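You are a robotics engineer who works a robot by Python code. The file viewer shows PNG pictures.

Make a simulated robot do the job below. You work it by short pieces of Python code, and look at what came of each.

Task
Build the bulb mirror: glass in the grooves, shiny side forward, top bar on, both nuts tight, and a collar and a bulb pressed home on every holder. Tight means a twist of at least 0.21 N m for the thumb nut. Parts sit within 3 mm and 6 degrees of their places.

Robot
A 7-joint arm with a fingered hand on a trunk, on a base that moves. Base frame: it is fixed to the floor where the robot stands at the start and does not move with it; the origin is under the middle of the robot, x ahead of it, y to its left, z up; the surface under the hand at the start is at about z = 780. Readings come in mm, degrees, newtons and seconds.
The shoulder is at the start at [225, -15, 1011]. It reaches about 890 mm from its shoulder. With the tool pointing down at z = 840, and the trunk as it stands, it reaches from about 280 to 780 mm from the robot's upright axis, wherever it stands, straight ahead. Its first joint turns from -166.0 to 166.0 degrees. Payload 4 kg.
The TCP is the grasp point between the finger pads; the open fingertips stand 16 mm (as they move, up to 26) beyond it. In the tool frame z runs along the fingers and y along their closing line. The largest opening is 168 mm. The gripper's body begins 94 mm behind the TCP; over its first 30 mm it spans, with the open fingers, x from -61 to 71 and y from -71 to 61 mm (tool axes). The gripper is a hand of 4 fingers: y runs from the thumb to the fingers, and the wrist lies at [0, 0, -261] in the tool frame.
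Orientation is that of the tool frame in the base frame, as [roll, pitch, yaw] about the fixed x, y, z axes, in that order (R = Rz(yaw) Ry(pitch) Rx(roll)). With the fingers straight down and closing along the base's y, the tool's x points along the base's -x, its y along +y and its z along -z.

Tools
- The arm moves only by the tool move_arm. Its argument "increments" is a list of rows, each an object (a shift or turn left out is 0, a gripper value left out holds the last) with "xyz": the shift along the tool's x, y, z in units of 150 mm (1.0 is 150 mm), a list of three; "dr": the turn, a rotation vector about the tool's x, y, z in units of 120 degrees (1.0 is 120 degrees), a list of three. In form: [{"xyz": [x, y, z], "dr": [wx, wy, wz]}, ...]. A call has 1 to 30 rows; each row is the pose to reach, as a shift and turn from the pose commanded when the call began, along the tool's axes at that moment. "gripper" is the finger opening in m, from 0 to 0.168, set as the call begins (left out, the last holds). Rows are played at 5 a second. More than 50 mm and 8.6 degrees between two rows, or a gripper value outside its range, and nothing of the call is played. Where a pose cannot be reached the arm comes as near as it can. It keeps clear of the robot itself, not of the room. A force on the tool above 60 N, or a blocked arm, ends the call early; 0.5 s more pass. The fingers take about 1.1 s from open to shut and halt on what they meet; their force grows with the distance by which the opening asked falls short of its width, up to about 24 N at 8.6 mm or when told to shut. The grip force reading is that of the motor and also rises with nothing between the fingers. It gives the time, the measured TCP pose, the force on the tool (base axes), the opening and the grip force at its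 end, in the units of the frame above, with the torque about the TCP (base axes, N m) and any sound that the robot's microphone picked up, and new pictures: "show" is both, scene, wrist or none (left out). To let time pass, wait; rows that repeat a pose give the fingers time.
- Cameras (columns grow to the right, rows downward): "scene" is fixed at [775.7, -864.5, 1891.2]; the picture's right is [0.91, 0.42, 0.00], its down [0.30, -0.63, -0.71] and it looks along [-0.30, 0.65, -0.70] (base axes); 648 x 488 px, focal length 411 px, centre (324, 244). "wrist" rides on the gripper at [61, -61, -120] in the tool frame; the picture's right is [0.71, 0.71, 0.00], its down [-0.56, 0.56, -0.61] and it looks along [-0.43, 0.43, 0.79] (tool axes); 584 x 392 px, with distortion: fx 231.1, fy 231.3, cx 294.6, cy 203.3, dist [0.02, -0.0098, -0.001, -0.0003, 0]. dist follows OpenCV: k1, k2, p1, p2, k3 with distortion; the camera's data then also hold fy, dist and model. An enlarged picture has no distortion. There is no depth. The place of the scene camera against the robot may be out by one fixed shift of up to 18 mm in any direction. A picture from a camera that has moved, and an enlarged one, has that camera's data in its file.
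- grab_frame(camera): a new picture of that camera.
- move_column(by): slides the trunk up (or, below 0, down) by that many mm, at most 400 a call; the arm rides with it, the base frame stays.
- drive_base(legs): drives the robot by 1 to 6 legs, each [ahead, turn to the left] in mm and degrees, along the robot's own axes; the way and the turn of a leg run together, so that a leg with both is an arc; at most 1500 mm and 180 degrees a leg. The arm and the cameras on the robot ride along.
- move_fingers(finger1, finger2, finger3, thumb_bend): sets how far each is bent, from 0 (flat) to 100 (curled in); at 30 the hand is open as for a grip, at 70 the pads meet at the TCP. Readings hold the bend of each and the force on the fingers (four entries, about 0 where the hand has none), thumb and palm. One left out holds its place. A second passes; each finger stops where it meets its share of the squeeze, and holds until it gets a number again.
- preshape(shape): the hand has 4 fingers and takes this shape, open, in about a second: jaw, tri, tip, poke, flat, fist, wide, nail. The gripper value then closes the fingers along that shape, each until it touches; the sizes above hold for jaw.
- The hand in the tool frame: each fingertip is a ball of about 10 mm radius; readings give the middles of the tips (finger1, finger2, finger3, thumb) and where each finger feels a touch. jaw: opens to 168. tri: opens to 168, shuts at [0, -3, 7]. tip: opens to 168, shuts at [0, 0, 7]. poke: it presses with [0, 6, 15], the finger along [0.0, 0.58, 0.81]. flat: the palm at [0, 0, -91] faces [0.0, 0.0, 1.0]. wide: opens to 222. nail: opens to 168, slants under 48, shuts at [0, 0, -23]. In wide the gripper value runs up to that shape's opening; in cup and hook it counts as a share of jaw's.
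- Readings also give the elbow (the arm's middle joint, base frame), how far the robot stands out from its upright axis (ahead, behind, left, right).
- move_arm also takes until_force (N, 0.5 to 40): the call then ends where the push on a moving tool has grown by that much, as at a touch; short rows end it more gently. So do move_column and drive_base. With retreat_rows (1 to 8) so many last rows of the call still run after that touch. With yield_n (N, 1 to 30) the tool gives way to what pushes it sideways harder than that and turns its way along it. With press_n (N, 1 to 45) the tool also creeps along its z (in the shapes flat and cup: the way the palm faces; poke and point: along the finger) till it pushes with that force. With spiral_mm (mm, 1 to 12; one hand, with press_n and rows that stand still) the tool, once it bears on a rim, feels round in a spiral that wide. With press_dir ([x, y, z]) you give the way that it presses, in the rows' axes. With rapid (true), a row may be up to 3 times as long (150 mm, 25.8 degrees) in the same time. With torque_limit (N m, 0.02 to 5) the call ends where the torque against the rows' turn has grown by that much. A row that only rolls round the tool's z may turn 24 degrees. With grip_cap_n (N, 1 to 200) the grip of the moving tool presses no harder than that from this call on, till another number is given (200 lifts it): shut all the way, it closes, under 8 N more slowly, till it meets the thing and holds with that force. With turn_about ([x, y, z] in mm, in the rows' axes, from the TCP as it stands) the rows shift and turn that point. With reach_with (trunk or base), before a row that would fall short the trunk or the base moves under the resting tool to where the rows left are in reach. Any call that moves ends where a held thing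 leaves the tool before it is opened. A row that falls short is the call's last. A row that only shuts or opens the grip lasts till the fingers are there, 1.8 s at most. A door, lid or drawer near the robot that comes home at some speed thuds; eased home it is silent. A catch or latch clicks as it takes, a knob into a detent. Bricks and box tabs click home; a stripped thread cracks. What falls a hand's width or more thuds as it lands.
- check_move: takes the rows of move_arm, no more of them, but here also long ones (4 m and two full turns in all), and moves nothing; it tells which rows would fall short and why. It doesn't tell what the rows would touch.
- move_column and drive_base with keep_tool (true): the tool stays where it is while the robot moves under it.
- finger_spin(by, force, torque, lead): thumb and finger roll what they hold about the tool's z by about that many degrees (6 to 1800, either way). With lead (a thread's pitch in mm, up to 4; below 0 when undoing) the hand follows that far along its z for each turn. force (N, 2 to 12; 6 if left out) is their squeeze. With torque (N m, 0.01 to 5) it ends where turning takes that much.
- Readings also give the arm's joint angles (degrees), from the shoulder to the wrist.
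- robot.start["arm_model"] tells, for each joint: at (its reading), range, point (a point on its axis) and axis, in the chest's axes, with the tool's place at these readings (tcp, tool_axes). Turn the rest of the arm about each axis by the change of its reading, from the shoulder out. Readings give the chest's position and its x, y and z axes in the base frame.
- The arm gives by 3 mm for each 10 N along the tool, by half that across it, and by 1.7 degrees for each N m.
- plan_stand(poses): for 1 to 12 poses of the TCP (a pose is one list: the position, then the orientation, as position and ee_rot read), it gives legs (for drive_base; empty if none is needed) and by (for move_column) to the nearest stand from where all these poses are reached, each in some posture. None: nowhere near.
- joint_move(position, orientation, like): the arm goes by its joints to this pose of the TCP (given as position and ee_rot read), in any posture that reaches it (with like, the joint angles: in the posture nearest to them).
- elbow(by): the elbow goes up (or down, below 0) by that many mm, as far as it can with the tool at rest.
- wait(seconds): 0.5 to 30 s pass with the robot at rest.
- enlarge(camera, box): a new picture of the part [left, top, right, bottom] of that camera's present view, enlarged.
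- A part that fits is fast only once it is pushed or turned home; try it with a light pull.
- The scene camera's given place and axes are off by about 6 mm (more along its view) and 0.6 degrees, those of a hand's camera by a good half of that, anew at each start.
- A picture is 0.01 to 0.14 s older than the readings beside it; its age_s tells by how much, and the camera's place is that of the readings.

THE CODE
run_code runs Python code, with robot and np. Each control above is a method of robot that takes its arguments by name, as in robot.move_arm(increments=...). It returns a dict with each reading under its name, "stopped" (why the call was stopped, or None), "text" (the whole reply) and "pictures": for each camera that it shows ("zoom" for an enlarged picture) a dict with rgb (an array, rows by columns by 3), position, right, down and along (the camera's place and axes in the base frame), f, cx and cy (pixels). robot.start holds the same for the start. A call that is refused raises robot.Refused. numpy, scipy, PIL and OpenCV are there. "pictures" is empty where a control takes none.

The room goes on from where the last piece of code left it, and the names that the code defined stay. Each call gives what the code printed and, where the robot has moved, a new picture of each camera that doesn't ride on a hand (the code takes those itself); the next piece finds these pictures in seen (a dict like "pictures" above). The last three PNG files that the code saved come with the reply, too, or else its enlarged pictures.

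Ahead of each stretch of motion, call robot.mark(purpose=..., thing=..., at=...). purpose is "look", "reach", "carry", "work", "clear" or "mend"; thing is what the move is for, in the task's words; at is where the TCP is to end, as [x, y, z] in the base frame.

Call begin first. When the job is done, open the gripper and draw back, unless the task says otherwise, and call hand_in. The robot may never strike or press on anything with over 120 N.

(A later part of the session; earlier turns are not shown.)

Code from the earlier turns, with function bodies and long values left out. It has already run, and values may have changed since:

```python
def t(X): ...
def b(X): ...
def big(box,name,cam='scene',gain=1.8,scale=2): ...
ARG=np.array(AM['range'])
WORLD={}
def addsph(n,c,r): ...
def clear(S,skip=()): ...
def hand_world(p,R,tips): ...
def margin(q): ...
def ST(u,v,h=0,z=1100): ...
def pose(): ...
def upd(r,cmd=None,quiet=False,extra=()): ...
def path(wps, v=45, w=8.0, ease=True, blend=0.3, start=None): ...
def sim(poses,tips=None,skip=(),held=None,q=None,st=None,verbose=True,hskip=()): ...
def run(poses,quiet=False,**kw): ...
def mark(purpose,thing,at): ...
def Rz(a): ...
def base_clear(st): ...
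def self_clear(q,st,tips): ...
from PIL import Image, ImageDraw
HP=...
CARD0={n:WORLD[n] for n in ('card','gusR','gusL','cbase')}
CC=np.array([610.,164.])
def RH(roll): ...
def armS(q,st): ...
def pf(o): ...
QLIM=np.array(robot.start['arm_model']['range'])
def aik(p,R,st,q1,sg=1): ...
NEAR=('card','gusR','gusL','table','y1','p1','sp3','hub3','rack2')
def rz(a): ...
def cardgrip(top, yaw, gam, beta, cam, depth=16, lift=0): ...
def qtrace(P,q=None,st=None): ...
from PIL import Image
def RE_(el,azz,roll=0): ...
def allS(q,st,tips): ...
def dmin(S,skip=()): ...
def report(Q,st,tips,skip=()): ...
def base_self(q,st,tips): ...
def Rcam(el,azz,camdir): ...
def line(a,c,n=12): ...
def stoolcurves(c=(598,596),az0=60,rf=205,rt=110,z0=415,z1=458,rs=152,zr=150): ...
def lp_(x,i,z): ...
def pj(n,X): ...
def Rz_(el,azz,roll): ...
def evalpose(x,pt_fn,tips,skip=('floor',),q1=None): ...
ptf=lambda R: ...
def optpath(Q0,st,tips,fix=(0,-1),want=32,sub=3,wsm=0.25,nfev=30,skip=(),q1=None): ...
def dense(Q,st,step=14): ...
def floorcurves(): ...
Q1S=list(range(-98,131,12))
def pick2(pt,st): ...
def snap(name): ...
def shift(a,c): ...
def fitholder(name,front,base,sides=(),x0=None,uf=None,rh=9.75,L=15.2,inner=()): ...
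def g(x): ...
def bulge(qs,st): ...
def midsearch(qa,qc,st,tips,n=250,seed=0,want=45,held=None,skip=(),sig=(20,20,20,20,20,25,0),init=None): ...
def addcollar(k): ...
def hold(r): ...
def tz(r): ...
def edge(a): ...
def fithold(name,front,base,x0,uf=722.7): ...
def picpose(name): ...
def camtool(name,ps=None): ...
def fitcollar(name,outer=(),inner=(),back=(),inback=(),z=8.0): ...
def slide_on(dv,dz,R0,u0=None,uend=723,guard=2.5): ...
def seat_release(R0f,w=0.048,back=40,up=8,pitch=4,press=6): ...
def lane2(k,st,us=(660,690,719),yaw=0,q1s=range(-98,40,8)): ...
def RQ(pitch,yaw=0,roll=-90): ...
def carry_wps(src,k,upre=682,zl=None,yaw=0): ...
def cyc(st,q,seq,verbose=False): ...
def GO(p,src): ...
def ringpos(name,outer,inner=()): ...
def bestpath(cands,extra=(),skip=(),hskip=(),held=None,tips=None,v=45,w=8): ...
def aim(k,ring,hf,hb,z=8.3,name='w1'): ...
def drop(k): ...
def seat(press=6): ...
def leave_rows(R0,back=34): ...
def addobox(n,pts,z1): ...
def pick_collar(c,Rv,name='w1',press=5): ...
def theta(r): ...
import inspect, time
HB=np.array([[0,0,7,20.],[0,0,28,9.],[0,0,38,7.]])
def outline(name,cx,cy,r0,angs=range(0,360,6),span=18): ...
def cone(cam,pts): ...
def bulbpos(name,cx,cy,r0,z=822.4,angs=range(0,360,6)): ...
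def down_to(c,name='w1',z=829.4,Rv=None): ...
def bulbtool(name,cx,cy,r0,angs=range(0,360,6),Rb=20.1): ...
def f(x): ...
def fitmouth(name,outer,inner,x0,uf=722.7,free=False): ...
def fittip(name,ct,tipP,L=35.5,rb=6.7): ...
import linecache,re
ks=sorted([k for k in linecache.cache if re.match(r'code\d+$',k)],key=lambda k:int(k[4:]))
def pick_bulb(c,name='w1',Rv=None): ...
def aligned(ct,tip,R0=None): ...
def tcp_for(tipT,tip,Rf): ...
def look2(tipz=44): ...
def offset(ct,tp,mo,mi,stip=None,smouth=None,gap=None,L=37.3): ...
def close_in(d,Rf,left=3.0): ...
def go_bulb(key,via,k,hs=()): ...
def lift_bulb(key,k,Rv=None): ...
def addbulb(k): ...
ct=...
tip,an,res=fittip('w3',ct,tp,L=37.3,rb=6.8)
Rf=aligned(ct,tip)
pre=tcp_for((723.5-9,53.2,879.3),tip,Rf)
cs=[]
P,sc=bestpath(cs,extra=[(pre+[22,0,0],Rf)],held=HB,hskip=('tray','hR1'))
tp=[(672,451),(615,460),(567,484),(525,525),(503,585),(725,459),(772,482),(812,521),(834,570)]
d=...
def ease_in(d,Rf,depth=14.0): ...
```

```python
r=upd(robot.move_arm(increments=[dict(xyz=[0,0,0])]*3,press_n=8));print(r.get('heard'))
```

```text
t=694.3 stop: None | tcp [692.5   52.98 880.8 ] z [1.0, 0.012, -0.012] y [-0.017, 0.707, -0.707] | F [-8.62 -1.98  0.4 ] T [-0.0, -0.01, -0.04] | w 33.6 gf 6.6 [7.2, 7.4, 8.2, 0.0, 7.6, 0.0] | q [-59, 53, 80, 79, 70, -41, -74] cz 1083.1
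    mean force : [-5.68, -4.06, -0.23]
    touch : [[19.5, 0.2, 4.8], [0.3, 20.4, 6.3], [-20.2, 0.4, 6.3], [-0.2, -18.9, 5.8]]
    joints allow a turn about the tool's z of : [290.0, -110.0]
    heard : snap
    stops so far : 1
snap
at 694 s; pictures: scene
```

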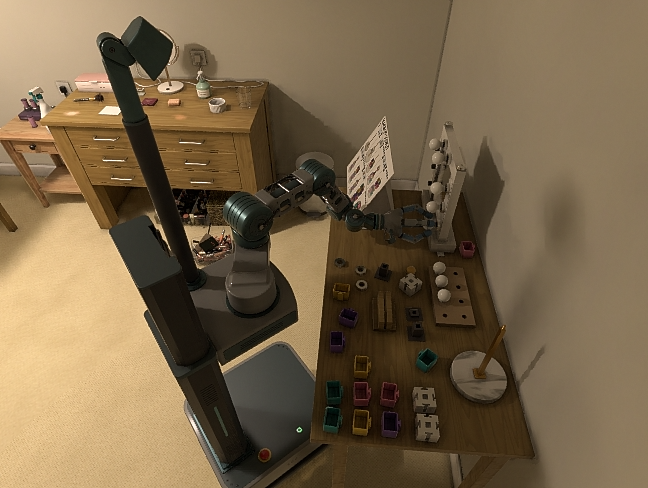

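```python
addbulb('R1')
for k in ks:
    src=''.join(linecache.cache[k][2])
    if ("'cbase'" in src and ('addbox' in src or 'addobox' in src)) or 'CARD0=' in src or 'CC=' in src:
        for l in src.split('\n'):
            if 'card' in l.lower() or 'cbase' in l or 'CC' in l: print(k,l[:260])
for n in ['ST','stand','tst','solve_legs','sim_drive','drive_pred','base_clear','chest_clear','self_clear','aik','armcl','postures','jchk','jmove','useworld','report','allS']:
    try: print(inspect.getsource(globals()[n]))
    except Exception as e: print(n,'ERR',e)
print(ARG,Q1S,NEAR)
```

```text
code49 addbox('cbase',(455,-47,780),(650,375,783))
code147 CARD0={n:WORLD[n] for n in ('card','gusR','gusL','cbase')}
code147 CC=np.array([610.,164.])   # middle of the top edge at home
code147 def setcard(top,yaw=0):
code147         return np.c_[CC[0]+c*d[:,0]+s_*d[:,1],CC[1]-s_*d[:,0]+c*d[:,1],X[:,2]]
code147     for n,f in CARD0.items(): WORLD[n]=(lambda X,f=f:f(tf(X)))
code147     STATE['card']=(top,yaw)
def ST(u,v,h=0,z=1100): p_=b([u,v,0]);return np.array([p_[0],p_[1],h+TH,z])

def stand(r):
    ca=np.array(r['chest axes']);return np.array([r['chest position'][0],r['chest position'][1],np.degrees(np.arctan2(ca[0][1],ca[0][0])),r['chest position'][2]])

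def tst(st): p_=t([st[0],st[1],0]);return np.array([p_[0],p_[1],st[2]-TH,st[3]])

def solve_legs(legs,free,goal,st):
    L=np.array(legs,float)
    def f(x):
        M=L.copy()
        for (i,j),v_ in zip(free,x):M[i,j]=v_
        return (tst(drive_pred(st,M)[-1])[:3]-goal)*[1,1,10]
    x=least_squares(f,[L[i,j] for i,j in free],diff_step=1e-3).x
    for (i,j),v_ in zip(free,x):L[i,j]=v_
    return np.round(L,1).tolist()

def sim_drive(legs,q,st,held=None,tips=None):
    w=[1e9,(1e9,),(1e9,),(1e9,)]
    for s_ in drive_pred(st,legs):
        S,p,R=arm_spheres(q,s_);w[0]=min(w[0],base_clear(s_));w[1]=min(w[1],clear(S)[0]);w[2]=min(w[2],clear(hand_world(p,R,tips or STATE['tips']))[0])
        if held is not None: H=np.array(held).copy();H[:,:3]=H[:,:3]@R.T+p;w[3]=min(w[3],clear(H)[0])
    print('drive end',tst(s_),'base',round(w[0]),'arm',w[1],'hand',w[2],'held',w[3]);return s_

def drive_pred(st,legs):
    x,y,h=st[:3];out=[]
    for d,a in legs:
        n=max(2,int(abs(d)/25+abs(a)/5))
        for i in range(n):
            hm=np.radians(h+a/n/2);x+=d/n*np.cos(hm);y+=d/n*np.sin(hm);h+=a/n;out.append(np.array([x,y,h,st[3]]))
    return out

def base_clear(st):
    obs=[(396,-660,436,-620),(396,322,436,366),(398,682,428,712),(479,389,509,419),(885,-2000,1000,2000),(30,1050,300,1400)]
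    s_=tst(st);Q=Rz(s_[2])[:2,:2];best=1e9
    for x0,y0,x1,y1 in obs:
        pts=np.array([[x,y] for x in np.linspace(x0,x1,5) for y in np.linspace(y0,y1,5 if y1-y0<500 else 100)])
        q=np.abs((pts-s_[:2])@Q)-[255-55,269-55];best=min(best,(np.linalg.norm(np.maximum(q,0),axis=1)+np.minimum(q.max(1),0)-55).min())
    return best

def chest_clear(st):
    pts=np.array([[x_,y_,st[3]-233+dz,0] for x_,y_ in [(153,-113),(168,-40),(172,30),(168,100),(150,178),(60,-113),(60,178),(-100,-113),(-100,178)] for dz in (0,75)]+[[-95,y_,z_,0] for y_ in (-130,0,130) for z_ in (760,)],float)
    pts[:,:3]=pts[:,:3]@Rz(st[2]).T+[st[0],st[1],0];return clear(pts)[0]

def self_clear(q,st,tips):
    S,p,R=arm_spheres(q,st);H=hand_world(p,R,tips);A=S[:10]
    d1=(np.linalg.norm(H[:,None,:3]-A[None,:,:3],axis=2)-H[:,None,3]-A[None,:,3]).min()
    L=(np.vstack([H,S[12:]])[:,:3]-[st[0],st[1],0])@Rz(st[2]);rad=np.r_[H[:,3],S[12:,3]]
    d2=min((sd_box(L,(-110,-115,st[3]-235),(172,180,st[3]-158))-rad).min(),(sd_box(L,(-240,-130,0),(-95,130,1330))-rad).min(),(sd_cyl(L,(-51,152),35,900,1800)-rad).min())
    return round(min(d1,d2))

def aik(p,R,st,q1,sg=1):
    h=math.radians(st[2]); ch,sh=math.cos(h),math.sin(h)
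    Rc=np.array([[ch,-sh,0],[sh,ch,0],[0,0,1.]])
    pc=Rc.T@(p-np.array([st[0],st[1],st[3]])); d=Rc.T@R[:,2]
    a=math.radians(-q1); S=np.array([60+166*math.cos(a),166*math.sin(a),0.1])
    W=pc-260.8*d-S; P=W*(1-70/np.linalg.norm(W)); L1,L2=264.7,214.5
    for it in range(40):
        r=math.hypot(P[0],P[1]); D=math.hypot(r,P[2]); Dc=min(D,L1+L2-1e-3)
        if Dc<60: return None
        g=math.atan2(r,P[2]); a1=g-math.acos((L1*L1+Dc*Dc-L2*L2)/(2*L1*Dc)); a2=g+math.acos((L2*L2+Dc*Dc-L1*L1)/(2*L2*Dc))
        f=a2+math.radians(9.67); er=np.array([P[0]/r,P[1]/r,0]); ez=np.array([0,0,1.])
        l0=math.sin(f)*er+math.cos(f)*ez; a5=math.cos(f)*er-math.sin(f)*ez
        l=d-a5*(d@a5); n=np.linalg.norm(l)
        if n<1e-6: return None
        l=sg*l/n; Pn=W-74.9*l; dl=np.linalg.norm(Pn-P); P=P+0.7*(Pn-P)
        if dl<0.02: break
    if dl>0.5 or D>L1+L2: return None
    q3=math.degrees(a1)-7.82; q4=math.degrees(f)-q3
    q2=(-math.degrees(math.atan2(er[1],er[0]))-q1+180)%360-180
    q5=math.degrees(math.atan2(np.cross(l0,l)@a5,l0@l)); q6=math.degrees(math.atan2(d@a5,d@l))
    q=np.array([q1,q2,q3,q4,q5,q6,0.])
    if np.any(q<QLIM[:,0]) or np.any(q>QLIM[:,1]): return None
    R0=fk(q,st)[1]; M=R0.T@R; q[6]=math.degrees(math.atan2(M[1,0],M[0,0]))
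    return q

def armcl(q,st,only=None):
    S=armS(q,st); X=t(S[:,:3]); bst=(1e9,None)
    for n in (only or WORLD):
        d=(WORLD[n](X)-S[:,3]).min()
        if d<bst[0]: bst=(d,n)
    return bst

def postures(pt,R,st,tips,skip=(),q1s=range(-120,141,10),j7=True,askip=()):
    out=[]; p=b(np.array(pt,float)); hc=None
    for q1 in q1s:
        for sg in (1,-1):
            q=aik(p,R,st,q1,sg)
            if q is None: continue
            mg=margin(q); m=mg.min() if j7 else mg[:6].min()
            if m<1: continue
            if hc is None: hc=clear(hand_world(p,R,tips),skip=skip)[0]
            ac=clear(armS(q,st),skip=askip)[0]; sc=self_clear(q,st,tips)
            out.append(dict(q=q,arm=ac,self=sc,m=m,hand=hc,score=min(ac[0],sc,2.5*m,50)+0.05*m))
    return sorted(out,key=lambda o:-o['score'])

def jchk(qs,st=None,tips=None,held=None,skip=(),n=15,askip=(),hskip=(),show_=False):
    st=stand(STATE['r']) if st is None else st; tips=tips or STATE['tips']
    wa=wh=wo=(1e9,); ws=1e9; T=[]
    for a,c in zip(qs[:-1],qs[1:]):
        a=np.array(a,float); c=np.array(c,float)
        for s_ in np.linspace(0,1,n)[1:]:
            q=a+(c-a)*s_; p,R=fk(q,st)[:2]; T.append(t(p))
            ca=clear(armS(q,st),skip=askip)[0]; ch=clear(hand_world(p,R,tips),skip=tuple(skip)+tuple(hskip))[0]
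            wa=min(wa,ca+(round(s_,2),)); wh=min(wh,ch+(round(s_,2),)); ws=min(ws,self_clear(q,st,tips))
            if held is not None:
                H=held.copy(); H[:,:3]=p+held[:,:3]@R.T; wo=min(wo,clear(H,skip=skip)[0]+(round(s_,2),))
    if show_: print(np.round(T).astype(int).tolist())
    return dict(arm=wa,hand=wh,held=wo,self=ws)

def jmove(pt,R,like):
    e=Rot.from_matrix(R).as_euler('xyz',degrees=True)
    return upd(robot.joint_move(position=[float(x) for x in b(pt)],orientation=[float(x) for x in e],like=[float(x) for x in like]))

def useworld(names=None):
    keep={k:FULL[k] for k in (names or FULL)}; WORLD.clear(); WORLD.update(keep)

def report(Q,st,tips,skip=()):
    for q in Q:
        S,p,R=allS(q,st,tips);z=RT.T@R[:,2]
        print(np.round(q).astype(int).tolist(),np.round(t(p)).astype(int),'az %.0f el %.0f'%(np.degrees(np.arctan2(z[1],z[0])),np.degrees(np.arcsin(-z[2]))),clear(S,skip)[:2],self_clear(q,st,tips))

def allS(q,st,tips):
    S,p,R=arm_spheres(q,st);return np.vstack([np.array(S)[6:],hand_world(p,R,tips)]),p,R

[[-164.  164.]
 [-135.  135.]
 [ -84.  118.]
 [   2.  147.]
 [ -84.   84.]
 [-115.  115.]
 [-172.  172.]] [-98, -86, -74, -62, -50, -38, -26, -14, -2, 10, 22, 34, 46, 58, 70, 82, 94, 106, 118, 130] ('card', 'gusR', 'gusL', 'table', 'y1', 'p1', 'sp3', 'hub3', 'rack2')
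at 694 s; pictures: none, as the robot has not moved
```

```python
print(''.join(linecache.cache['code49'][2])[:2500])
def topmap(name='map.png',zs_=(782,800,830,900,1000,1035),extra=()):
    us=np.arange(300,920,2.);vs=np.arange(-400,600,2.);U,V=np.meshgrid(us,vs,indexing='ij')
    img=np.full(U.shape+(3,),255,np.uint8)
    img[(U>336)&(U<896)&(V>-684)&(V<389)]=(235,215,170)
    cols=[(200,200,200),(120,200,120),(60,140,220),(230,120,60),(200,40,40),(90,0,120)]
    for z,col in zip(zs_,cols):
        X=np.c_[U.ravel(),V.ravel(),np.full(U.size,z)]
        d=np.min([f(X) for n,f in WORLD.items() if n not in('table','wall')],0).reshape(U.shape)
        img[d<1.2]=col
    im=Image.fromarray(img[::-1,::-1]).resize((1500,930),Image.NEAREST);dr=ImageDraw.Draw(im)
    for v_ in range(-400,600,100): x=(598-v_)*1.5;dr.line([(x,0),(x,930)],fill=(180,180,180));dr.text((x+2,2),str(v_),fill=(0,0,0))
    for u_ in range(300,920,100): y=(918-u_)*1.5;dr.line([(0,y),(1500,y)],fill=(180,180,180));dr.text((2,y+2),str(u_),fill=(0,0,0))
    im.save(name)
topmap()
big([320,170,470,310],'s1',gain=1.8)
```

```text
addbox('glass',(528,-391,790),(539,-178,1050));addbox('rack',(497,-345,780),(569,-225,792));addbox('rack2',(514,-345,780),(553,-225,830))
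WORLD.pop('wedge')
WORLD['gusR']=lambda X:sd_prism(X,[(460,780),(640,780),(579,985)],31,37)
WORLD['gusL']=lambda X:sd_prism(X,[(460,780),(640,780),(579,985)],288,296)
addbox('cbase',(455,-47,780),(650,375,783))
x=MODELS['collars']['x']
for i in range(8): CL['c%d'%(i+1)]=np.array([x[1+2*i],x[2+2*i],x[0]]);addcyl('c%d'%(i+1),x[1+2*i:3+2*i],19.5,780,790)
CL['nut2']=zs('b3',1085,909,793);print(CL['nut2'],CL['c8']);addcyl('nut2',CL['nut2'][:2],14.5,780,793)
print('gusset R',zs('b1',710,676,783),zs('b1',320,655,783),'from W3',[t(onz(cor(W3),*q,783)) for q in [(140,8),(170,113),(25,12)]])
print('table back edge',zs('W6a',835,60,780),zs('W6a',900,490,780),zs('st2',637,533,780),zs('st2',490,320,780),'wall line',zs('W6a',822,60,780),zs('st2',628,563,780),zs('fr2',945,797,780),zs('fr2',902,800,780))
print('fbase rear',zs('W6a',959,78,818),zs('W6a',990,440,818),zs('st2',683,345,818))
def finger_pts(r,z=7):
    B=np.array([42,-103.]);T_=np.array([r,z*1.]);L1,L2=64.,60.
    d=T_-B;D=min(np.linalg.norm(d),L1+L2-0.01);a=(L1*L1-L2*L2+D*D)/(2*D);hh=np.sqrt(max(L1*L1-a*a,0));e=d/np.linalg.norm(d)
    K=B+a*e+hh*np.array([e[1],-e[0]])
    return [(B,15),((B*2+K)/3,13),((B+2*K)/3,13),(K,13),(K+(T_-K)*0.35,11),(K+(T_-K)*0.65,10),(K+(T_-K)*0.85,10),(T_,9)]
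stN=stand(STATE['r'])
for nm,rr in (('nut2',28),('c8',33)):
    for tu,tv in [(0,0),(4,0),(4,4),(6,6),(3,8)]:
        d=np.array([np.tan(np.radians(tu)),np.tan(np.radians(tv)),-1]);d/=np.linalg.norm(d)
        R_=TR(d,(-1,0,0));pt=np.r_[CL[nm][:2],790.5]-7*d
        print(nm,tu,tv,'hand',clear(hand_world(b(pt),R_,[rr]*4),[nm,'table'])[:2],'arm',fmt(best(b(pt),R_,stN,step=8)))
at 694 s; pictures: map.png, s1.png
```

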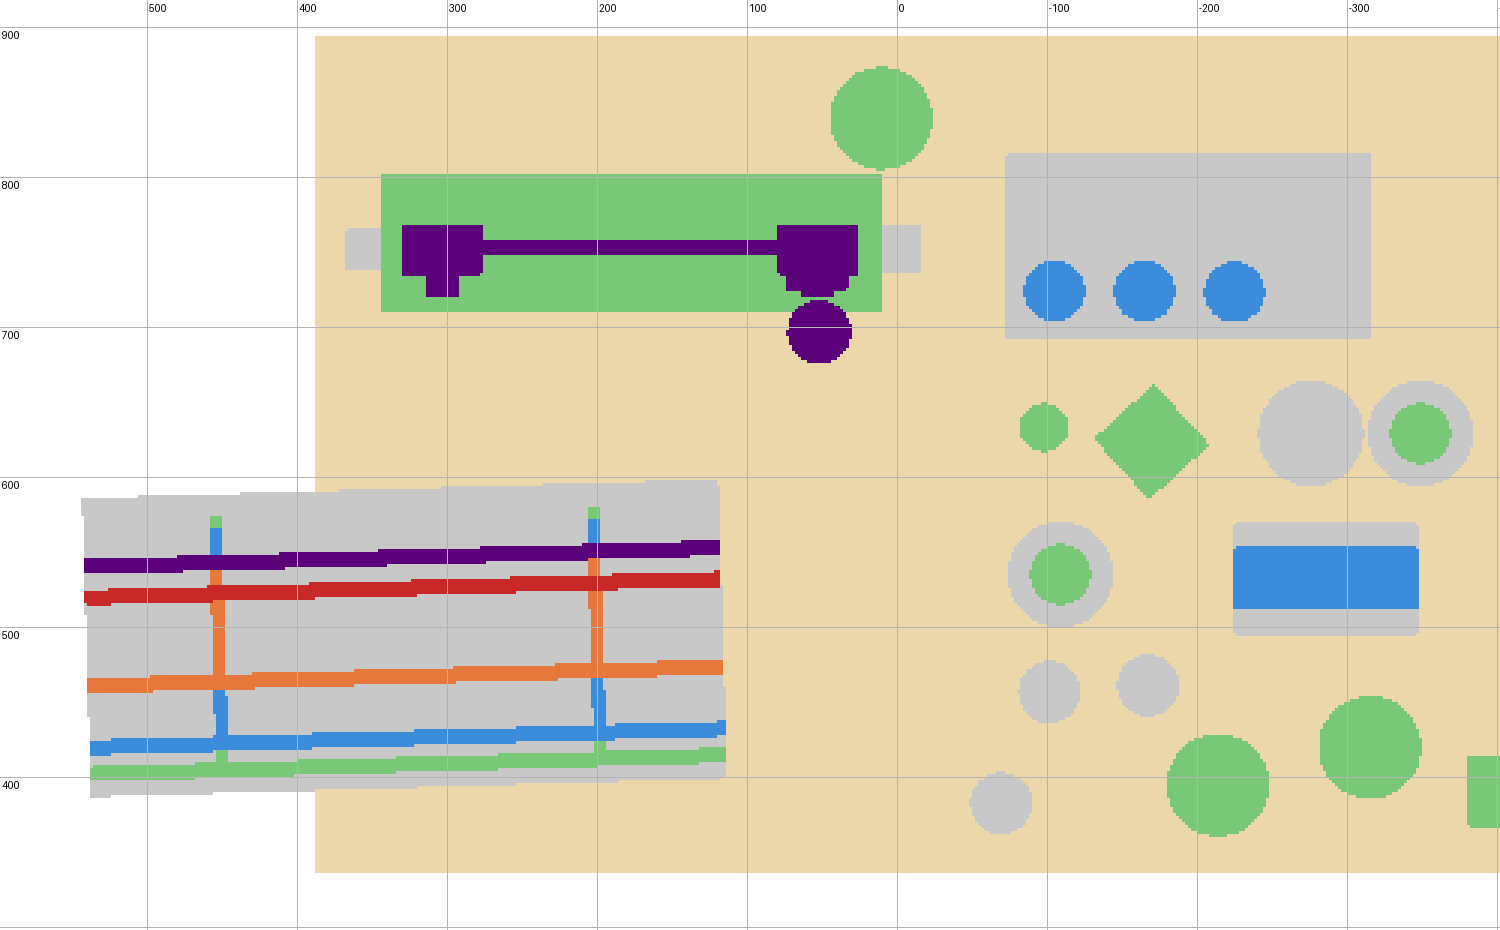

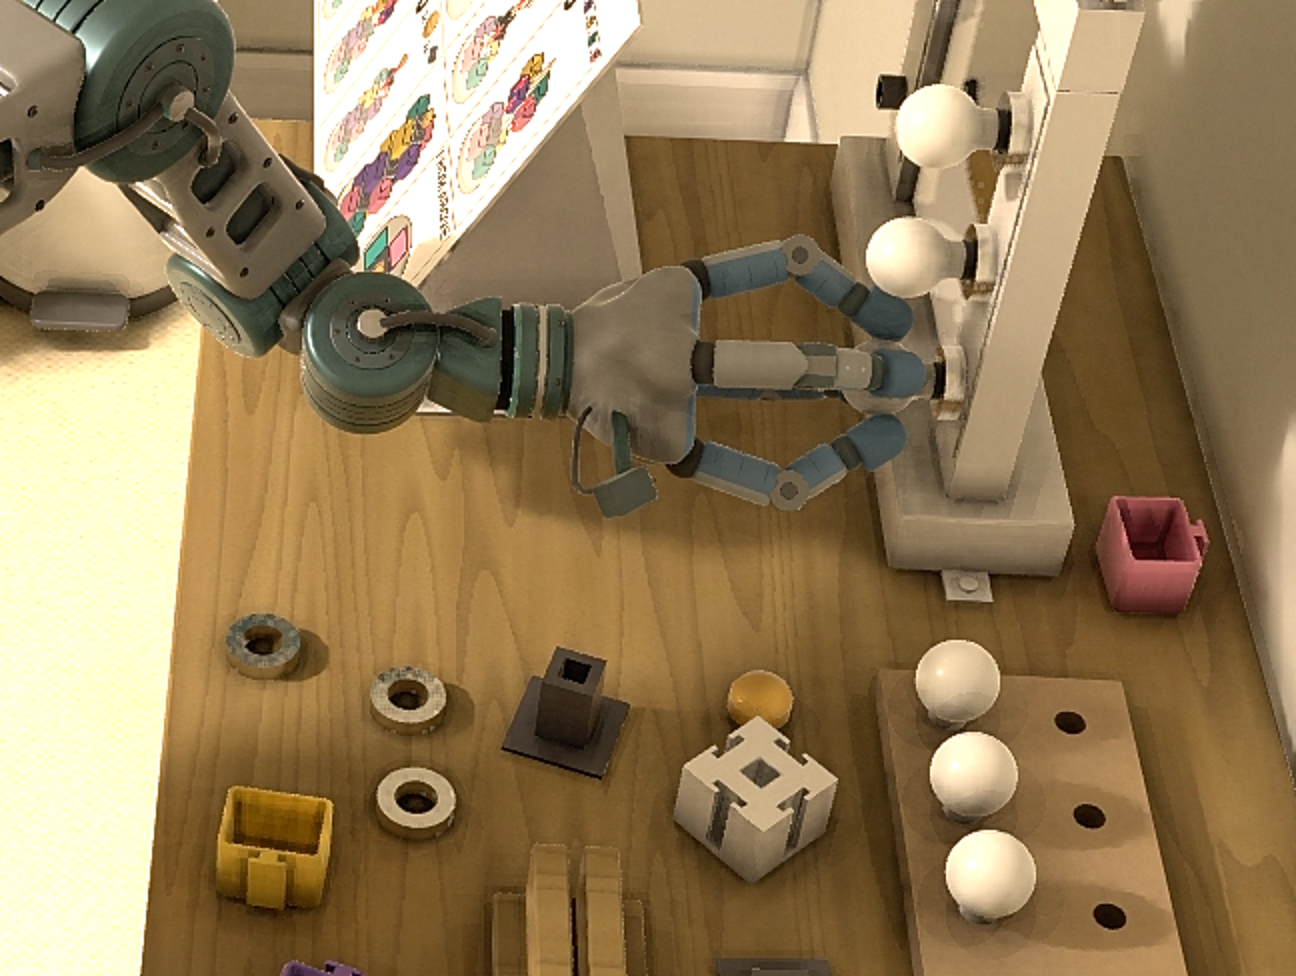

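```python
print(QLIM)
def cardD(X,top,yaw):
    c,s_=np.cos(np.radians(yaw)),np.sin(np.radians(yaw));d=X[:,:2]-np.array(top,float)
    Y=np.c_[CC[0]+c*d[:,0]+s_*d[:,1],CC[1]-s_*d[:,0]+c*d[:,1],X[:,2]]
    return np.min([f(Y) for f in CARD0.values()],0)
CARDN=('card','gusR','gusL','cbase')
OTH=[n for n in WORLD if n not in CARDN]
# hand clearances at the key poses for the card candidates
CANDS=[((u,v),-90) for u in (440,460) for v in (15,35,55,75)]+[((u,v),90) for u in (440,460) for v in (120,140,160)]
for top,yaw in CANDS:
    o=[]
    for nm,pt,Rs in [('c1',(383.4,-69,798),[RQ(90,y) for y in (-90,0,90,180)]),('b00',(724.9,-104,829),[RQ(90)]),('L1',(719,304.3,878),[RH(-90),RH(0),RH(90)]),('L1b',(660,304.3,878),[RH(-90),RH(0),RH(90)]),('L3',(660,304.3,1038),[RH(-90),RH(0),RH(90)])]:
        v_=[]
        for R_ in Rs:
            H=hand_world(b(np.array(pt,float)),R_,[35]*4);v_.append(int((cardD(t(H[:,:3]),top,yaw)-H[:,3]).min()))
        o.append((nm,v_))
    print(top,yaw,o)
```

```text
[[-164.  164.]
 [-135.  135.]
 [ -84.  118.]
 [   2.  147.]
 [ -84.   84.]
 [-115.  115.]
 [-172.  172.]]
(440, 15) -90 [('c1', [11, 11, 11, 11]), ('b00', [72]), ('L1', [64, 88, 88]), ('L1b', [64, 85, 85]), ('L3', [145, 166, 166])]
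(440, 35) -90 [('c1', [29, 29, 29, 29]), ('b00', [86]), ('L1', [47, 71, 71]), ('L1b', [47, 67, 67]), ('L3', [128, 148, 148])]
(440, 55) -90 [('c1', [47, 47, 47, 47]), ('b00', [101]), ('L1', [29, 55, 55]), ('L1b', [29, 50, 50]), ('L3', [111, 131, 131])]
(440, 75) -90 [('c1', [65, 65, 65, 65]), ('b00', [116]), ('L1', [12, 39, 39]), ('L1b', [12, 33, 33]), ('L3', [93, 114, 114])]
(460, 15) -90 [('c1', [11, 11, 11, 11]), ('b00', [63]), ('L1', [64, 85, 85]), ('L1b', [64, 85, 85]), ('L3', [145, 166, 166])]
(460, 35) -90 [('c1', [29, 29, 29, 29]), ('b00', [78]), ('L1', [47, 68, 68]), ('L1b', [47, 67, 67]), ('L3', [128, 148, 148])]
(460, 55) -90 [('c1', [47, 47, 47, 46]), ('b00', [95]), ('L1', [29, 50, 50]), ('L1b', [29, 50, 50]), ('L3', [111, 131, 131])]
(460, 75) -90 [('c1', [65, 65, 65, 60]), ('b00', [112]), ('L1', [12, 33, 33]), ('L1b', [12, 33, 33]), ('L3', [93, 114, 114])]
(440, 120) 90 [('c1', [1, 1, 1, 1]), ('b00', [55]), ('L1', [70, 97, 97]), ('L1b', [74, 95, 95]), ('L3', [71, 129, 129])]
(440, 140) 90 [('c1', [19, 19, 19, 19]), ('b00', [71]), ('L1', [52, 80, 80]), ('L1b', [57, 77, 77]), ('L3', [51, 110, 110])]
(440, 160) 90 [('c1', [36, 36, 36, 36]), ('b00', [88]), ('L1', [34, 65, 65]), ('L1b', [40, 61, 61]), ('L3', [31, 92, 92])]
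(460, 120) 90 [('c1', [1, 1, 1, 1]), ('b00', [50]), ('L1', [68, 95, 95]), ('L1b', [83, 95, 95]), ('L3', [71, 129, 129])]
(460, 140) 90 [('c1', [19, 19, 19, 19]), ('b00', [67]), ('L1', [49, 77, 77]), ('L1b', [67, 77, 77]), ('L3', [51, 110, 110])]
(460, 160) 90 [('c1', [36, 36, 36, 36]), ('b00', [84]), ('L1', [30, 61, 61]), ('L1b', [53, 61, 61]), ('L3', [31, 92, 92])]
at 694 s; pictures: none, as the robot has not moved
```

```python
t0=time.time()
KP={'L1a':((660,304.3,878),RH(90)),'L1b':((719,304.3,878),RH(90)),'L3a':((660,304.3,1038),RH(90)),'L3b':((719,304.3,1038),RH(90)),
    'c1':((383.4,-69,798),RQ(90)),'c3':((462.6,-167.5,798),RQ(90)),'b00':((724.9,-104,829),RQ(90)),'b02':((724.4,-224,829),RQ(90))}
CANDS=[((450,35),-90),((450,60),-90),((450,145),90),((450,165),90)]
OT2=['table','y1','p1','sp3','hub3','rack2','postR','postL','BR3','BT1','BT2','bar']
def evalst(st,cands=CANDS,q1s=range(-96,121,12),kp=KP):
    res={}
    for nm,(pt,R_) in kp.items():
        p=b(np.array(pt,float));rows_=[]
        for q1 in q1s:
            q=aik(p,R_,st,q1,1)
            if q is None: continue
            m=min(margin(q)[:6].min(),abs(90-abs(q[5]))+8,q[3]-12)
            if m<4: continue
            S=armS(q,st);X=t(S[:,:3]);base_=min(2.5*m,50)
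            rows_.append((q,S,X,base_))
        if not rows_: return None
        XA=np.vstack([x[2] for x in rows_]);RA=np.concatenate([x[1][:,3] for x in rows_]);n=len(rows_)
        oth=(np.min([WORLD[k](XA) for k in OT2],0)-RA).reshape(n,-1).min(1)
        bs=np.minimum(oth,[x[3] for x in rows_]);sc=np.array([min(self_clear(x[0],st,[30]*4),50) if bs[i]>5 else 0 for i,x in enumerate(rows_)]);bs=np.minimum(bs,sc)
        out=[]
        for top,yaw in cands:
            cd=(cardD(XA,top,yaw)-RA).reshape(n,-1).min(1);v_=np.minimum(bs,cd);i=v_.argmax();out.append((v_[i],rows_[i][0][0]))
        res[nm]=out
        if max(o[0] for o in out)<3: return None
    return res
def chestD(st,top,yaw):
    pts=np.array([[x_,y_,st[3]-233+dz] for x_,y_ in [(153,-113),(168,-40),(172,30),(168,100),(150,178),(60,-113),(60,178),(-100,-113),(-100,178)] for dz in (0,75)]+[[-51,152,1040]],float)
    pts=pts@Rz(st[2]).T+[st[0],st[1],0];return cardD(t(pts),top,yaw).min()
RES=[]
for u in (0,60,120):
  for v in range(-240,361,100):
    for h in (-60,-30,0,30,60):
        st=ST(u,v,h,1095)
        if base_clear(st)<15: continue
        e=evalst(st)
        if e is None: continue
        for j,(top,yaw) in enumerate(CANDS):
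            sc=min(min(e[k][j][0] for k in e),chestD(st,top,yaw));RES.append((round(sc),(u,v,h),top,yaw,{k:(int(e[k][j][0]),int(e[k][j][1])) for k in e}))
    if time.time()-t0>200: print('cut',u,v);break
RES.sort(key=lambda o:-o[0]);print(time.time()-t0)
for o in RES[:25]:print(o)
```

```text
16.66578769683838
(46, (0, -40, 30), (450, 35), -90, {'L1a': (46, -96), 'L1b': (45, -72), 'L3a': (50, -96), 'L3b': (50, -96), 'c1': (47, -36), 'c3': (50, -36), 'b00': (50, 60), 'b02': (50, 60)})
(46, (0, -40, 30), (450, 60), -90, {'L1a': (46, -96), 'L1b': (45, -72), 'L3a': (50, -96), 'L3b': (50, -96), 'c1': (50, -48), 'c3': (50, -36), 'b00': (50, 60), 'b02': (50, 60)})
(45, (0, -140, 60), (450, 35), -90, {'L1a': (45, -48), 'L1b': (44, -24), 'L3a': (50, -60), 'L3b': (50, -48), 'c1': (46, 120), 'c3': (50, -24), 'b00': (50, 60), 'b02': (50, 60)})
(45, (0, -140, 60), (450, 60), -90, {'L1a': (45, -48), 'L1b': (44, -24), 'L3a': (50, -60), 'L3b': (50, -48), 'c1': (50, -24), 'c3': (50, -24), 'b00': (50, 60), 'b02': (50, 60)})
(43, (0, -140, 0), (450, 35), -90, {'L1a': (42, -96), 'L1b': (44, -84), 'L3a': (50, -96), 'L3b': (50, -96), 'c1': (47, 60), 'c3': (50, -84), 'b00': (50, -12), 'b02': (50, -12)})
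(43, (0, -140, 30), (450, 35), -90, {'L1a': (43, -72), 'L1b': (45, -60), 'L3a': (50, -96), 'L3b': (50, -72), 'c1': (46, 96), 'c3': (50, -48), 'b00': (50, 24), 'b02': (50, 24)})
(43, (0, -140, 30), (450, 60), -90, {'L1a': (43, -72), 'L1b': (45, -60), 'L3a': (50, -96), 'L3b': (50, -72), 'c1': (50, -60), 'c3': (50, -48), 'b00': (50, 24), 'b02': (50, 24)})
(43, (0, -40, 30), (450, 145), 90, {'L1a': (44, -84), 'L1b': (43, -60), 'L3a': (50, -96), 'L3b': (50, -84), 'c1': (50, -48), 'c3': (50, -36), 'b00': (50, 36), 'b02': (50, 36)})
(43, (60, -140, 30), (450, 35), -90, {'L1a': (44, -96), 'L1b': (43, -72), 'L3a': (50, -96), 'L3b': (50, -96), 'c1': (44, -60), 'c3': (50, 108), 'b00': (50, 24), 'b02': (50, 24)})
(43, (60, -140, 60), (450, 35), -90, {'L1a': (44, -60), 'L1b': (45, -48), 'L3a': (50, -72), 'L3b': (50, -60), 'c1': (45, -24), 'c3': (43, 120), 'b00': (50, 72), 'b02': (50, 72)})
(43, (60, -140, 60), (450, 60), -90, {'L1a': (44, -60), 'L1b': (45, -48), 'L3a': (50, -72), 'L3b': (50, -60), 'c1': (50, -24), 'c3': (43, 120), 'b00': (50, 60), 'b02': (50, 60)})
(42, (60, -140, 30), (450, 60), -90, {'L1a': (42, -84), 'L1b': (43, -72), 'L3a': (50, -96), 'L3b': (50, -96), 'c1': (44, -60), 'c3': (50, 108), 'b00': (50, 24), 'b02': (50, 24)})
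(42, (60, -40, 60), (450, 35), -90, {'L1a': (46, -84), 'L1b': (46, -60), 'L3a': (50, -72), 'L3b': (50, -72), 'c1': (45, -12), 'c3': (41, -12), 'b00': (50, 108), 'b02': (50, 108)})
(42, (60, -40, 60), (450, 60), -90, {'L1a': (46, -84), 'L1b': (46, -60), 'L3a': (50, -72), 'L3b': (50, -72), 'c1': (45, -12), 'c3': (41, -12), 'b00': (50, 96), 'b02': (50, 96)})
(40, (0, -40, 0), (450, 35), -90, {'L1a': (40, -96), 'L1b': (44, -96), 'L3a': (50, -96), 'L3b': (50, -96), 'c1': (46, -72), 'c3': (50, -72), 'b00': (50, 24), 'b02': (50, 24)})
(40, (0, -40, 0), (450, 60), -90, {'L1a': (40, -96), 'L1b': (44, -96), 'L3a': (50, -96), 'L3b': (50, -96), 'c1': (50, -72), 'c3': (50, -72), 'b00': (50, 12), 'b02': (50, 12)})
(40, (60, -40, 30), (450, 35), -90, {'L1a': (42, -96), 'L1b': (46, -96), 'L3a': (50, -96), 'L3b': (50, -96), 'c1': (40, 120), 'c3': (50, 108), 'b00': (50, 60), 'b02': (50, 60)})
(40, (60, -40, 30), (450, 60), -90, {'L1a': (42, -96), 'L1b': (46, -96), 'L3a': (50, -96), 'L3b': (50, -96), 'c1': (40, 120), 'c3': (50, 108), 'b00': (50, 60), 'b02': (50, 60)})
(38, (0, -40, 30), (450, 165), 90, {'L1a': (41, -72), 'L1b': (38, -60), 'L3a': (50, -96), 'L3b': (50, -84), 'c1': (50, -48), 'c3': (50, -36), 'b00': (50, 24), 'b02': (50, 36)})
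(33, (0, -40, 0), (450, 145), 90, {'L1a': (40, -96), 'L1b': (32, -96), 'L3a': (50, -96), 'L3b': (50, -96), 'c1': (50, -72), 'c3': (50, -72), 'b00': (50, 0), 'b02': (50, 0)})
(33, (60, -40, 30), (450, 165), 90, {'L1a': (40, -84), 'L1b': (32, -72), 'L3a': (50, -96), 'L3b': (50, -96), 'c1': (40, 120), 'c3': (50, 108), 'b00': (50, 36), 'b02': (50, 36)})
(31, (60, -140, 0), (450, 35), -90, {'L1a': (31, -96), 'L1b': (39, -96), 'L3a': (42, -96), 'L3b': (50, -96), 'c1': (42, -96), 'c3': (50, 72), 'b00': (50, -12), 'b02': (50, -12)})
(28, (0, -140, 0), (450, 60), -90, {'L1a': (42, -96), 'L1b': (28, -84), 'L3a': (50, -96), 'L3b': (50, -96), 'c1': (50, -96), 'c3': (50, -84), 'b00': (50, -24), 'b02': (50, -24)})
(26, (60, -40, 30), (450, 145), 90, {'L1a': (42, -96), 'L1b': (43, -84), 'L3a': (50, -96), 'L3b': (50, -96), 'c1': (40, 120), 'c3': (50, 108), 'b00': (50, 36), 'b02': (50, 36)})
(22, (0, -40, 0), (450, 165), 90, {'L1a': (40, -96), 'L1b': (22, -84), 'L3a': (50, -96), 'L3b': (50, -96), 'c1': (50, -72), 'c3': (50, -72), 'b00': (50, -12), 'b02': (50, 0)})
at 694 s; pictures: none, as the robot has not moved
```

```python
def cardpts(top,yaw):
    pts=[]
    for v_ in np.linspace(-211,211,22):
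        for du,z in [(-155,782),(-80,782),(40,782),(0,1042),(-25,1000),(-50,957),(-100,872),(-140,805)]: pts.append((du,v_,z))
    for du in np.linspace(-155,40,10):
        for v_ in (-211,211): pts.append((du,v_,782))
    X=np.array(pts,float);X[:,:2]=X[:,:2]@rz(yaw)[:2,:2].T+top;return X
def cardclear(top,yaw):
    X=cardpts(np.array(top,float),yaw);o=sorted((round(float(WORLD[n](X).min())),n) for n in WORLD if n not in CARDN+('table',));return o[:2]
def top_of(cen,yaw): return np.array(cen,float)+rz(yaw)[:2,:2]@[57.5,0]
CP=[((494.5,329),1.7),((470,285),-8),((448,245),-25),((438,215),-45),((435,185),-65),((435,150),-82),((435,105),-90)]
for cen,yaw in CP: print(cen,yaw,np.round(top_of(cen,yaw)),cardclear(top_of(cen,yaw),yaw))
# add the left bulbs for the return check
SAVE=dict(WORLD)
for k in ('L1','L2','L3'): addsph('B'+k,(697.5,*HP[k]),20.5)
for u in (570,585,595,610):
    o=[]
    for gam in (10,5,0,-5):
        pt,R_=cardgrip((u,164),0,gam,0,'b',depth=12)
        o.append((gam,clear(hand_world(b(pt),R_,[31]*4),CARDN)[0][:2]))
    print(u,cardclear((u,164),0),o)
WORLD.clear();WORLD.update(SAVE)
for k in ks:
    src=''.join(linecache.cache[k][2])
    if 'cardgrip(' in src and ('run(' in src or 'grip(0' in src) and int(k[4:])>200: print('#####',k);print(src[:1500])
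```

```text
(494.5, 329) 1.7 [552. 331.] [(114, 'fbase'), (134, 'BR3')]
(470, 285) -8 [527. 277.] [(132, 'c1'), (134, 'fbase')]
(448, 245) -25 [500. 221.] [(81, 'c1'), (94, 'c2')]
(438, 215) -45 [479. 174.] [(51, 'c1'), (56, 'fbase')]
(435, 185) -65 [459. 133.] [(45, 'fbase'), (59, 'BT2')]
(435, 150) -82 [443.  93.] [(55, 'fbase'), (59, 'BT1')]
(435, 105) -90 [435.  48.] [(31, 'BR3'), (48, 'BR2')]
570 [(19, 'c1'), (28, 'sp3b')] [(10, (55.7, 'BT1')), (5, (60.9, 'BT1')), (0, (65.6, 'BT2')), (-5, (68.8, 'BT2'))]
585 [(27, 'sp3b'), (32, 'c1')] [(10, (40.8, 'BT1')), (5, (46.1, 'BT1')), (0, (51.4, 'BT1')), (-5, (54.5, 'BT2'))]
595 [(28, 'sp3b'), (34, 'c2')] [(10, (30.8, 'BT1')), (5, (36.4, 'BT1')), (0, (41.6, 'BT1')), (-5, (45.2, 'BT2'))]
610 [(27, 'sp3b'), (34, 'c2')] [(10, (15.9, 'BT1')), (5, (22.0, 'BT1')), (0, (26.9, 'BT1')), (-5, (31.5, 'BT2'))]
at 694 s; pictures: none, as the robot has not moved
```

```python
t0=time.time()
CB=((435,48),-90)
KP2=dict(KP);KP2.update({'x1':((610,45,1125),RQ(15)),'x2':((600,170,1100),RQ(5))})
def evalcard(st,gam=10,beta=0):
    o=[]
    for top,yaw in [((552,331),1.7),((500,221),-25),((459,133),-65),((435,48),-90),((600,164),0)]:
        pt,R_=cardgrip(top,yaw,gam,beta,'a',depth=12)
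        e=evalst(st,[(top,yaw)],kp={'g':(pt,R_)})
        if e is None: return None
        o.append((int(min(e['g'][0][0],chestD(st,top,yaw))),int(e['g'][0][1])))
    return o
RES=[]
for u in (0,30,60,90):
  for v in (-180,-140,-100,-60,-20):
    for h in (15,30,45,60,75):
        st=ST(u,v,h,1095)
        e=evalst(st,[CB],kp=KP2)
        if e is None: continue
        g=evalcard(st)
        if g is None: continue
        sc=min(min(e[k][0][0] for k in e),chestD(st,*CB),min(x[0] for x in g));RES.append((round(sc),(u,v,h),{k:(int(e[k][0][0]),int(e[k][0][1])) for k in e},g,round(chestD(st,*CB))))
RES.sort(key=lambda o:-o[0]);print(time.time()-t0)
for o in RES[:22]:print(o)
```

```text
35.79509091377258
(33, (60, -20, 60), {'L1a': (44, -84), 'L1b': (46, -60), 'L3a': (50, -72), 'L3b': (50, -72), 'c1': (40, -12), 'c3': (42, 120), 'b00': (50, 108), 'b02': (50, 108), 'x1': (33, -12), 'x2': (46, -48)}, [(33, 36), (50, 12), (38, -24), (43, -12), (36, 48)], 44)
(28, (60, -20, 45), {'L1a': (44, -96), 'L1b': (47, -84), 'L3a': (50, -96), 'L3b': (50, -84), 'c1': (30, -24), 'c3': (50, 120), 'b00': (50, 96), 'b02': (50, 96), 'x1': (28, -36), 'x2': (44, -72)}, [(36, 12), (50, -12), (44, -36), (35, 96), (39, 36)], 35)
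(27, (60, -20, 15), {'L1a': (39, -96), 'L1b': (43, -96), 'L3a': (50, -96), 'L3b': (50, -96), 'c1': (40, 108), 'c3': (50, 96), 'b00': (50, 48), 'b02': (50, 48), 'x1': (27, -72), 'x2': (34, -96)}, [(36, -12), (50, -48), (32, -84), (28, 72), (41, 0)], 28)
(25, (60, -20, 30), {'L1a': (42, -96), 'L1b': (46, -96), 'L3a': (50, -96), 'L3b': (50, -96), 'c1': (36, 120), 'c3': (50, 108), 'b00': (50, 72), 'b02': (50, 72), 'x1': (25, -48), 'x2': (42, -84)}, [(37, 0), (50, -24), (47, -60), (32, 84), (40, 24)], 33)
(21, (90, -60, 15), {'L1a': (23, -96), 'L1b': (41, -96), 'L3a': (48, -96), 'L3b': (49, -96), 'c1': (29, 108), 'c3': (50, 108), 'b00': (50, 36), 'b02': (50, 36), 'x1': (24, -84), 'x2': (21, -96)}, [(38, -24), (50, -60), (23, -84), (22, 60), (44, 0)], 23)
(21, (90, -60, 60), {'L1a': (44, -84), 'L1b': (46, -72), 'L3a': (50, -84), 'L3b': (50, -72), 'c1': (21, -24), 'c3': (21, 120), 'b00': (50, 96), 'b02': (50, 96), 'x1': (24, -24), 'x2': (48, -60)}, [(36, 24), (50, 0), (46, -36), (38, 96), (41, 48)], 39)
(17, (90, -60, 30), {'L1a': (40, -96), 'L1b': (44, -96), 'L3a': (50, -96), 'L3b': (50, -96), 'c1': (28, 120), 'c3': (50, 120), 'b00': (50, 48), 'b02': (50, 48), 'x1': (17, -60), 'x2': (47, -96)}, [(39, 0), (50, -36), (45, -72), (38, 84), (44, 24)], 39)
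(17, (90, -60, 45), {'L1a': (43, -96), 'L1b': (45, -84), 'L3a': (50, -96), 'L3b': (50, -96), 'c1': (17, -36), 'c3': (37, 120), 'b00': (50, 72), 'b02': (50, 72), 'x1': (21, -48), 'x2': (50, -84)}, [(38, 12), (50, -24), (50, -48), (39, 96), (43, 36)], 39)
(15, (90, -20, 60), {'L1a': (44, -84), 'L1b': (46, -72), 'L3a': (50, -72), 'L3b': (50, -72), 'c1': (19, -12), 'c3': (24, 120), 'b00': (50, 120), 'b02': (50, 120), 'x1': (19, -12), 'x2': (33, -60)}, [(42, 36), (48, 0), (30, -24), (15, -24), (42, 48)], 15)
(13, (90, -20, 45), {'L1a': (42, -96), 'L1b': (42, -96), 'L3a': (42, -96), 'L3b': (42, -96), 'c1': (13, -36), 'c3': (38, 120), 'b00': (42, 96), 'b02': (42, 96), 'x1': (15, 108), 'x2': (34, -72)}, [(43, 24), (50, -12), (24, -48), (31, 96), (44, 36)], 31)
(5, (90, -20, 15), {'L1a': (15, -96), 'L1b': (40, -96), 'L3a': (43, -96), 'L3b': (43, -96), 'c1': (27, 120), 'c3': (43, 108), 'b00': (43, 48), 'b02': (43, 48), 'x1': (9, -72), 'x2': (16, -96)}, [(44, -12), (50, -48), (14, -84), (5, 72), (45, 12)], 5)
(3, (90, -20, 30), {'L1a': (40, -96), 'L1b': (40, -96), 'L3a': (40, -96), 'L3b': (40, -96), 'c1': (19, 120), 'c3': (40, 120), 'b00': (40, 72), 'b02': (40, 72), 'x1': (3, -48), 'x2': (40, -96)}, [(44, 0), (50, -36), (19, 72), (12, 84), (45, 24)], 13)
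(3, (90, -20, 75), {'L1a': (43, -60), 'L1b': (48, -60), 'L3a': (50, -60), 'L3b': (50, -60), 'c1': (28, 0), 'c3': (26, 0), 'b00': (40, 120), 'b02': (40, 120), 'x1': (28, 0), 'x2': (41, -36)}, [(39, 48), (50, 24), (3, -12), (6, 0), (40, 72)], 7)
at 694 s; pictures: none, as the robot has not moved
```

```python
def seqeval(P,q,st,card=None,names=OT2,selfc=True):
    Q,e=qtrace(P,q,st);Q=Q[1:]
    S=[armS(x,st) for x in Q];n=len(S[0]);S=np.vstack(S);X=t(S[:,:3])
    d=np.min([WORLD[k](X) for k in names],0)-S[:,3]
    dc=cardD(X,*card)-S[:,3] if card is not None else d*0+999
    M=np.array([margin(x) for x in Q]);m=M.min();jm=int(M.min(0).argmin())+1
    j6=np.abs(90-np.abs(Q[:,5])).min();j1=Q[:,0].min()
    sc=min(self_clear(x,st,[30]*4) for x in Q[::3]) if selfc else 99
    step=np.abs(np.diff(Q,axis=0)).max() if len(Q)>1 else 0
    return dict(q=Q[-1],e=e,m=m,jm=jm,j6=j6,j1=j1,oth=d.min(),card=dc.min(),ci=int(dc.argmin()//n),self=sc,step=step,Q=Q)
def fmtS(s): return 'e%.3f m%d(J%d) j6 %d j1 %d oth %d card %d@%d self %d step %d q %s'%(s['e'],s['m'],s['jm'],s['j6'],s['j1'],s['oth'],s['card'],s['ci'],s['self'],s['step'],np.round(s['q']).astype(int).tolist())
def scoreS(s): return min(2.5*s['m'],2.5*(s['j6']+5),2.5*(s['j1']+104),s['oth'],s['card'],s['self'],50)-200*(s['e']>0.002)
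ROLL=0
def RL(p,y=0): return RQ(p,y,ROLL)
def cardpath(CPs,gam=10,beta=0,cam='a'):
    return [cardgrip(top_of(c_,y_),y_,gam,beta,cam,depth=12) for c_,y_ in CPs]
def up_(w,h): return (np.array(w[0])+[0,0,h],w[1])
def collar_wps(src,k):
    hv,hz=HP[k];su,sv=src
    w=[((su+10,sv-8,860),RL(88)),((560,-95,985),RL(55)),((600,-40,1105),RL(30,8)),((610,60,1125),RL(15,10)),((615,190,max(1075,hz+45)),RL(6,5))]
    if hz<1000: w+=[((640,hv-10,hz+50),RL(2))]
    return w+[((675,hv,hz),RL(0)),((719,hv,hz),RL(0))]
def full(st,q1,cam='a',verbose=False):
    G=cardpath(CP,cam=cam);w0=up_(G[0],50);q=aik(b(w0[0]),w0[1],st,q1,1)
    if q is None: return None
    out=[];cur=(b(w0[0]),w0[1])
    def do(nm,W_,card,v=45,w=8):
        nonlocal q,cur
        P=path(W_,start=cur,v=v,w=w,ease=False);s=seqeval(P,q,st,card);q=s['q'];cur=P[-1];out.append((nm,s))
        if verbose: print(nm,len(P),fmtS(s))
    do('card',G+[up_(G[-1],50)],None)
    for src,k in (((383.4,-69),'L1'),):
        do('toc',[((420,-65,1060),RL(90)),((*src,798),RL(90))],CB)
        do('carry'+k,collar_wps(src,k),CB)
    return out
for stn in ((60,-20,60),(40,0,60),(40,0,45)):
    for q1 in (12,36,60):
        print(stn,q1);full(ST(*stn,1095),q1,verbose=True)
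```

```text
(60, -20, 60) 12
(60, -20, 60) 36
(60, -20, 60) 60
(40, 0, 60) 12
(40, 0, 60) 36
(40, 0, 60) 60
(40, 0, 45) 12
(40, 0, 45) 36
(40, 0, 45) 60
at 694 s; pictures: none, as the robot has not moved
```

```python
for stn in ((60,-20,60),(60,20,60),(40,40,60),(60,40,45),(30,80,45),(60,80,30)):
    st=ST(*stn,1100);print(stn,'base',round(base_clear(st)),'chest',round(chestD(st,*CB)),round(chestD(st,top_of((448,245),-25),-25)),round(chestD(st,top_of((438,215),-45),-45)),round(chestD(st,top_of((435,185),-65),-65)))
    e=evalst(st,[CB],kp=KP2);print('   ',None if e is None else {k:(int(e[k][0][0]),int(e[k][0][1])) for k in e})
    for beta in (0,10,20):
        o=[]
        for top,yaw,h_ in [((552,331),1.7,32),((552,331),1.7,0),((500,221),-25,0),((459,133),-65,0),((435,48),-90,0),((435,48),-90,32),((598,164),0,32)]:
            pt,R_=cardgrip(top,yaw,10,beta,'a',depth=12)
            e=evalst(st,[(top,yaw)],kp={'g':(pt+[0,0,h_],R_)})
            o.append(None if e is None else (int(e['g'][0][0]),int(e['g'][0][1])))
        print('   beta',beta,o)
```

```text
(60, -20, 60) base 209 chest 41 75 46 36
    {'L1a': (44, -84), 'L1b': (46, -60), 'L3a': (50, -72), 'L3b': (50, -72), 'c1': (40, -12), 'c3': (42, 120), 'b00': (50, 108), 'b02': (50, 108), 'x1': (32, -12), 'x2': (45, -48)}
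   beta 0 [None, (37, 36), (50, 12), (50, -24), (49, -12), (48, -12), None]
   beta 10 [None, (50, 12), (50, -24), (50, -24), (49, -12), (45, -12), None]
   beta 20 [(45, 60), (50, 24), (50, -24), (50, -12), (32, 0), (32, 0), None]
(60, 20, 60) base 175 chest 7 71 19 8
    {'L1a': (44, -72), 'L1b': (47, -60), 'L3a': (50, -72), 'L3b': (50, -60), 'c1': (45, 0), 'c3': (48, 120), 'b00': (32, 108), 'b02': (32, 108), 'x1': (28, 0), 'x2': (31, -36)}
   beta 0 [None, (41, 36), (50, 12), (50, -12), (50, -12), (45, 0), (25, 48)]
   beta 10 [(25, 48), (50, 12), (50, -12), (50, -12), (45, 0), (45, 0), None]
   beta 20 [(47, 60), (50, 24), (50, -12), (50, 0), (36, 0), (32, 0), None]
(40, 40, 60) base 167 chest 11 93 37 21
    None
   beta 0 [None, (38, 36), (50, 24), (50, 0), (50, 0), (46, 12), None]
   beta 10 [None, (50, 24), (50, -12), (50, -12), (50, 0), (50, 0), None]
   beta 20 [(30, 60), (50, 36), (50, 0), (50, 0), (50, 12), (50, 12), None]
(60, 40, 45) base 182 chest 23 60 29 19
    {'L1a': (43, -84), 'L1b': (48, -84), 'L3a': (50, -84), 'L3b': (50, -84), 'c1': (36, -12), 'c3': (50, 120), 'b00': (38, 108), 'b02': (21, 96), 'x1': (23, 120), 'x2': (21, -48)}
   beta 0 [None, (45, 24), (50, 0), (50, -36), (50, -24), (50, 120), (27, 36)]
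   beta 10 [(50, 24), (50, 0), (50, -36), (50, -24), (36, -12), (36, -12), None]
   beta 20 [(50, 36), (50, 0), (50, -24), (50, -12), (31, -12), (27, -12), None]
(30, 80, 45) base 175 chest 6 88 33 23
    None
   beta 0 [None, (41, 24), (50, 12), (50, -12), (50, -12), (50, 120), None]
   beta 10 [None, (50, 12), (50, -24), (50, -24), (50, -12), (50, -12), None]
   beta 20 [(32, 48), (50, 24), (50, -12), (50, -12), (50, 0), (50, 0), None]
(60, 80, 30) base 157 chest 16 61 35 4
    {'L1a': (43, -96), 'L1b': (48, -96), 'L3a': (50, -96), 'L3b': (50, -84), 'c1': (43, -24), 'c3': (50, 120), 'b00': (22, 96), 'b02': (6, 84), 'x1': (34, 120), 'x2': (13, -60)}
   beta 0 [(33, 12), (48, 12), (50, -24), (50, -48), (50, 120), (50, 120), (29, 24)]
   beta 10 [(50, 0), (50, -24), (50, -48), (50, -36), (43, -24), (43, -24), (26, 36)]
   beta 20 [(50, 24), (50, -12), (50, -36), (50, -24), (27, -12), (27, -12), None]
at 694 s; pictures: none, as the robot has not moved
```

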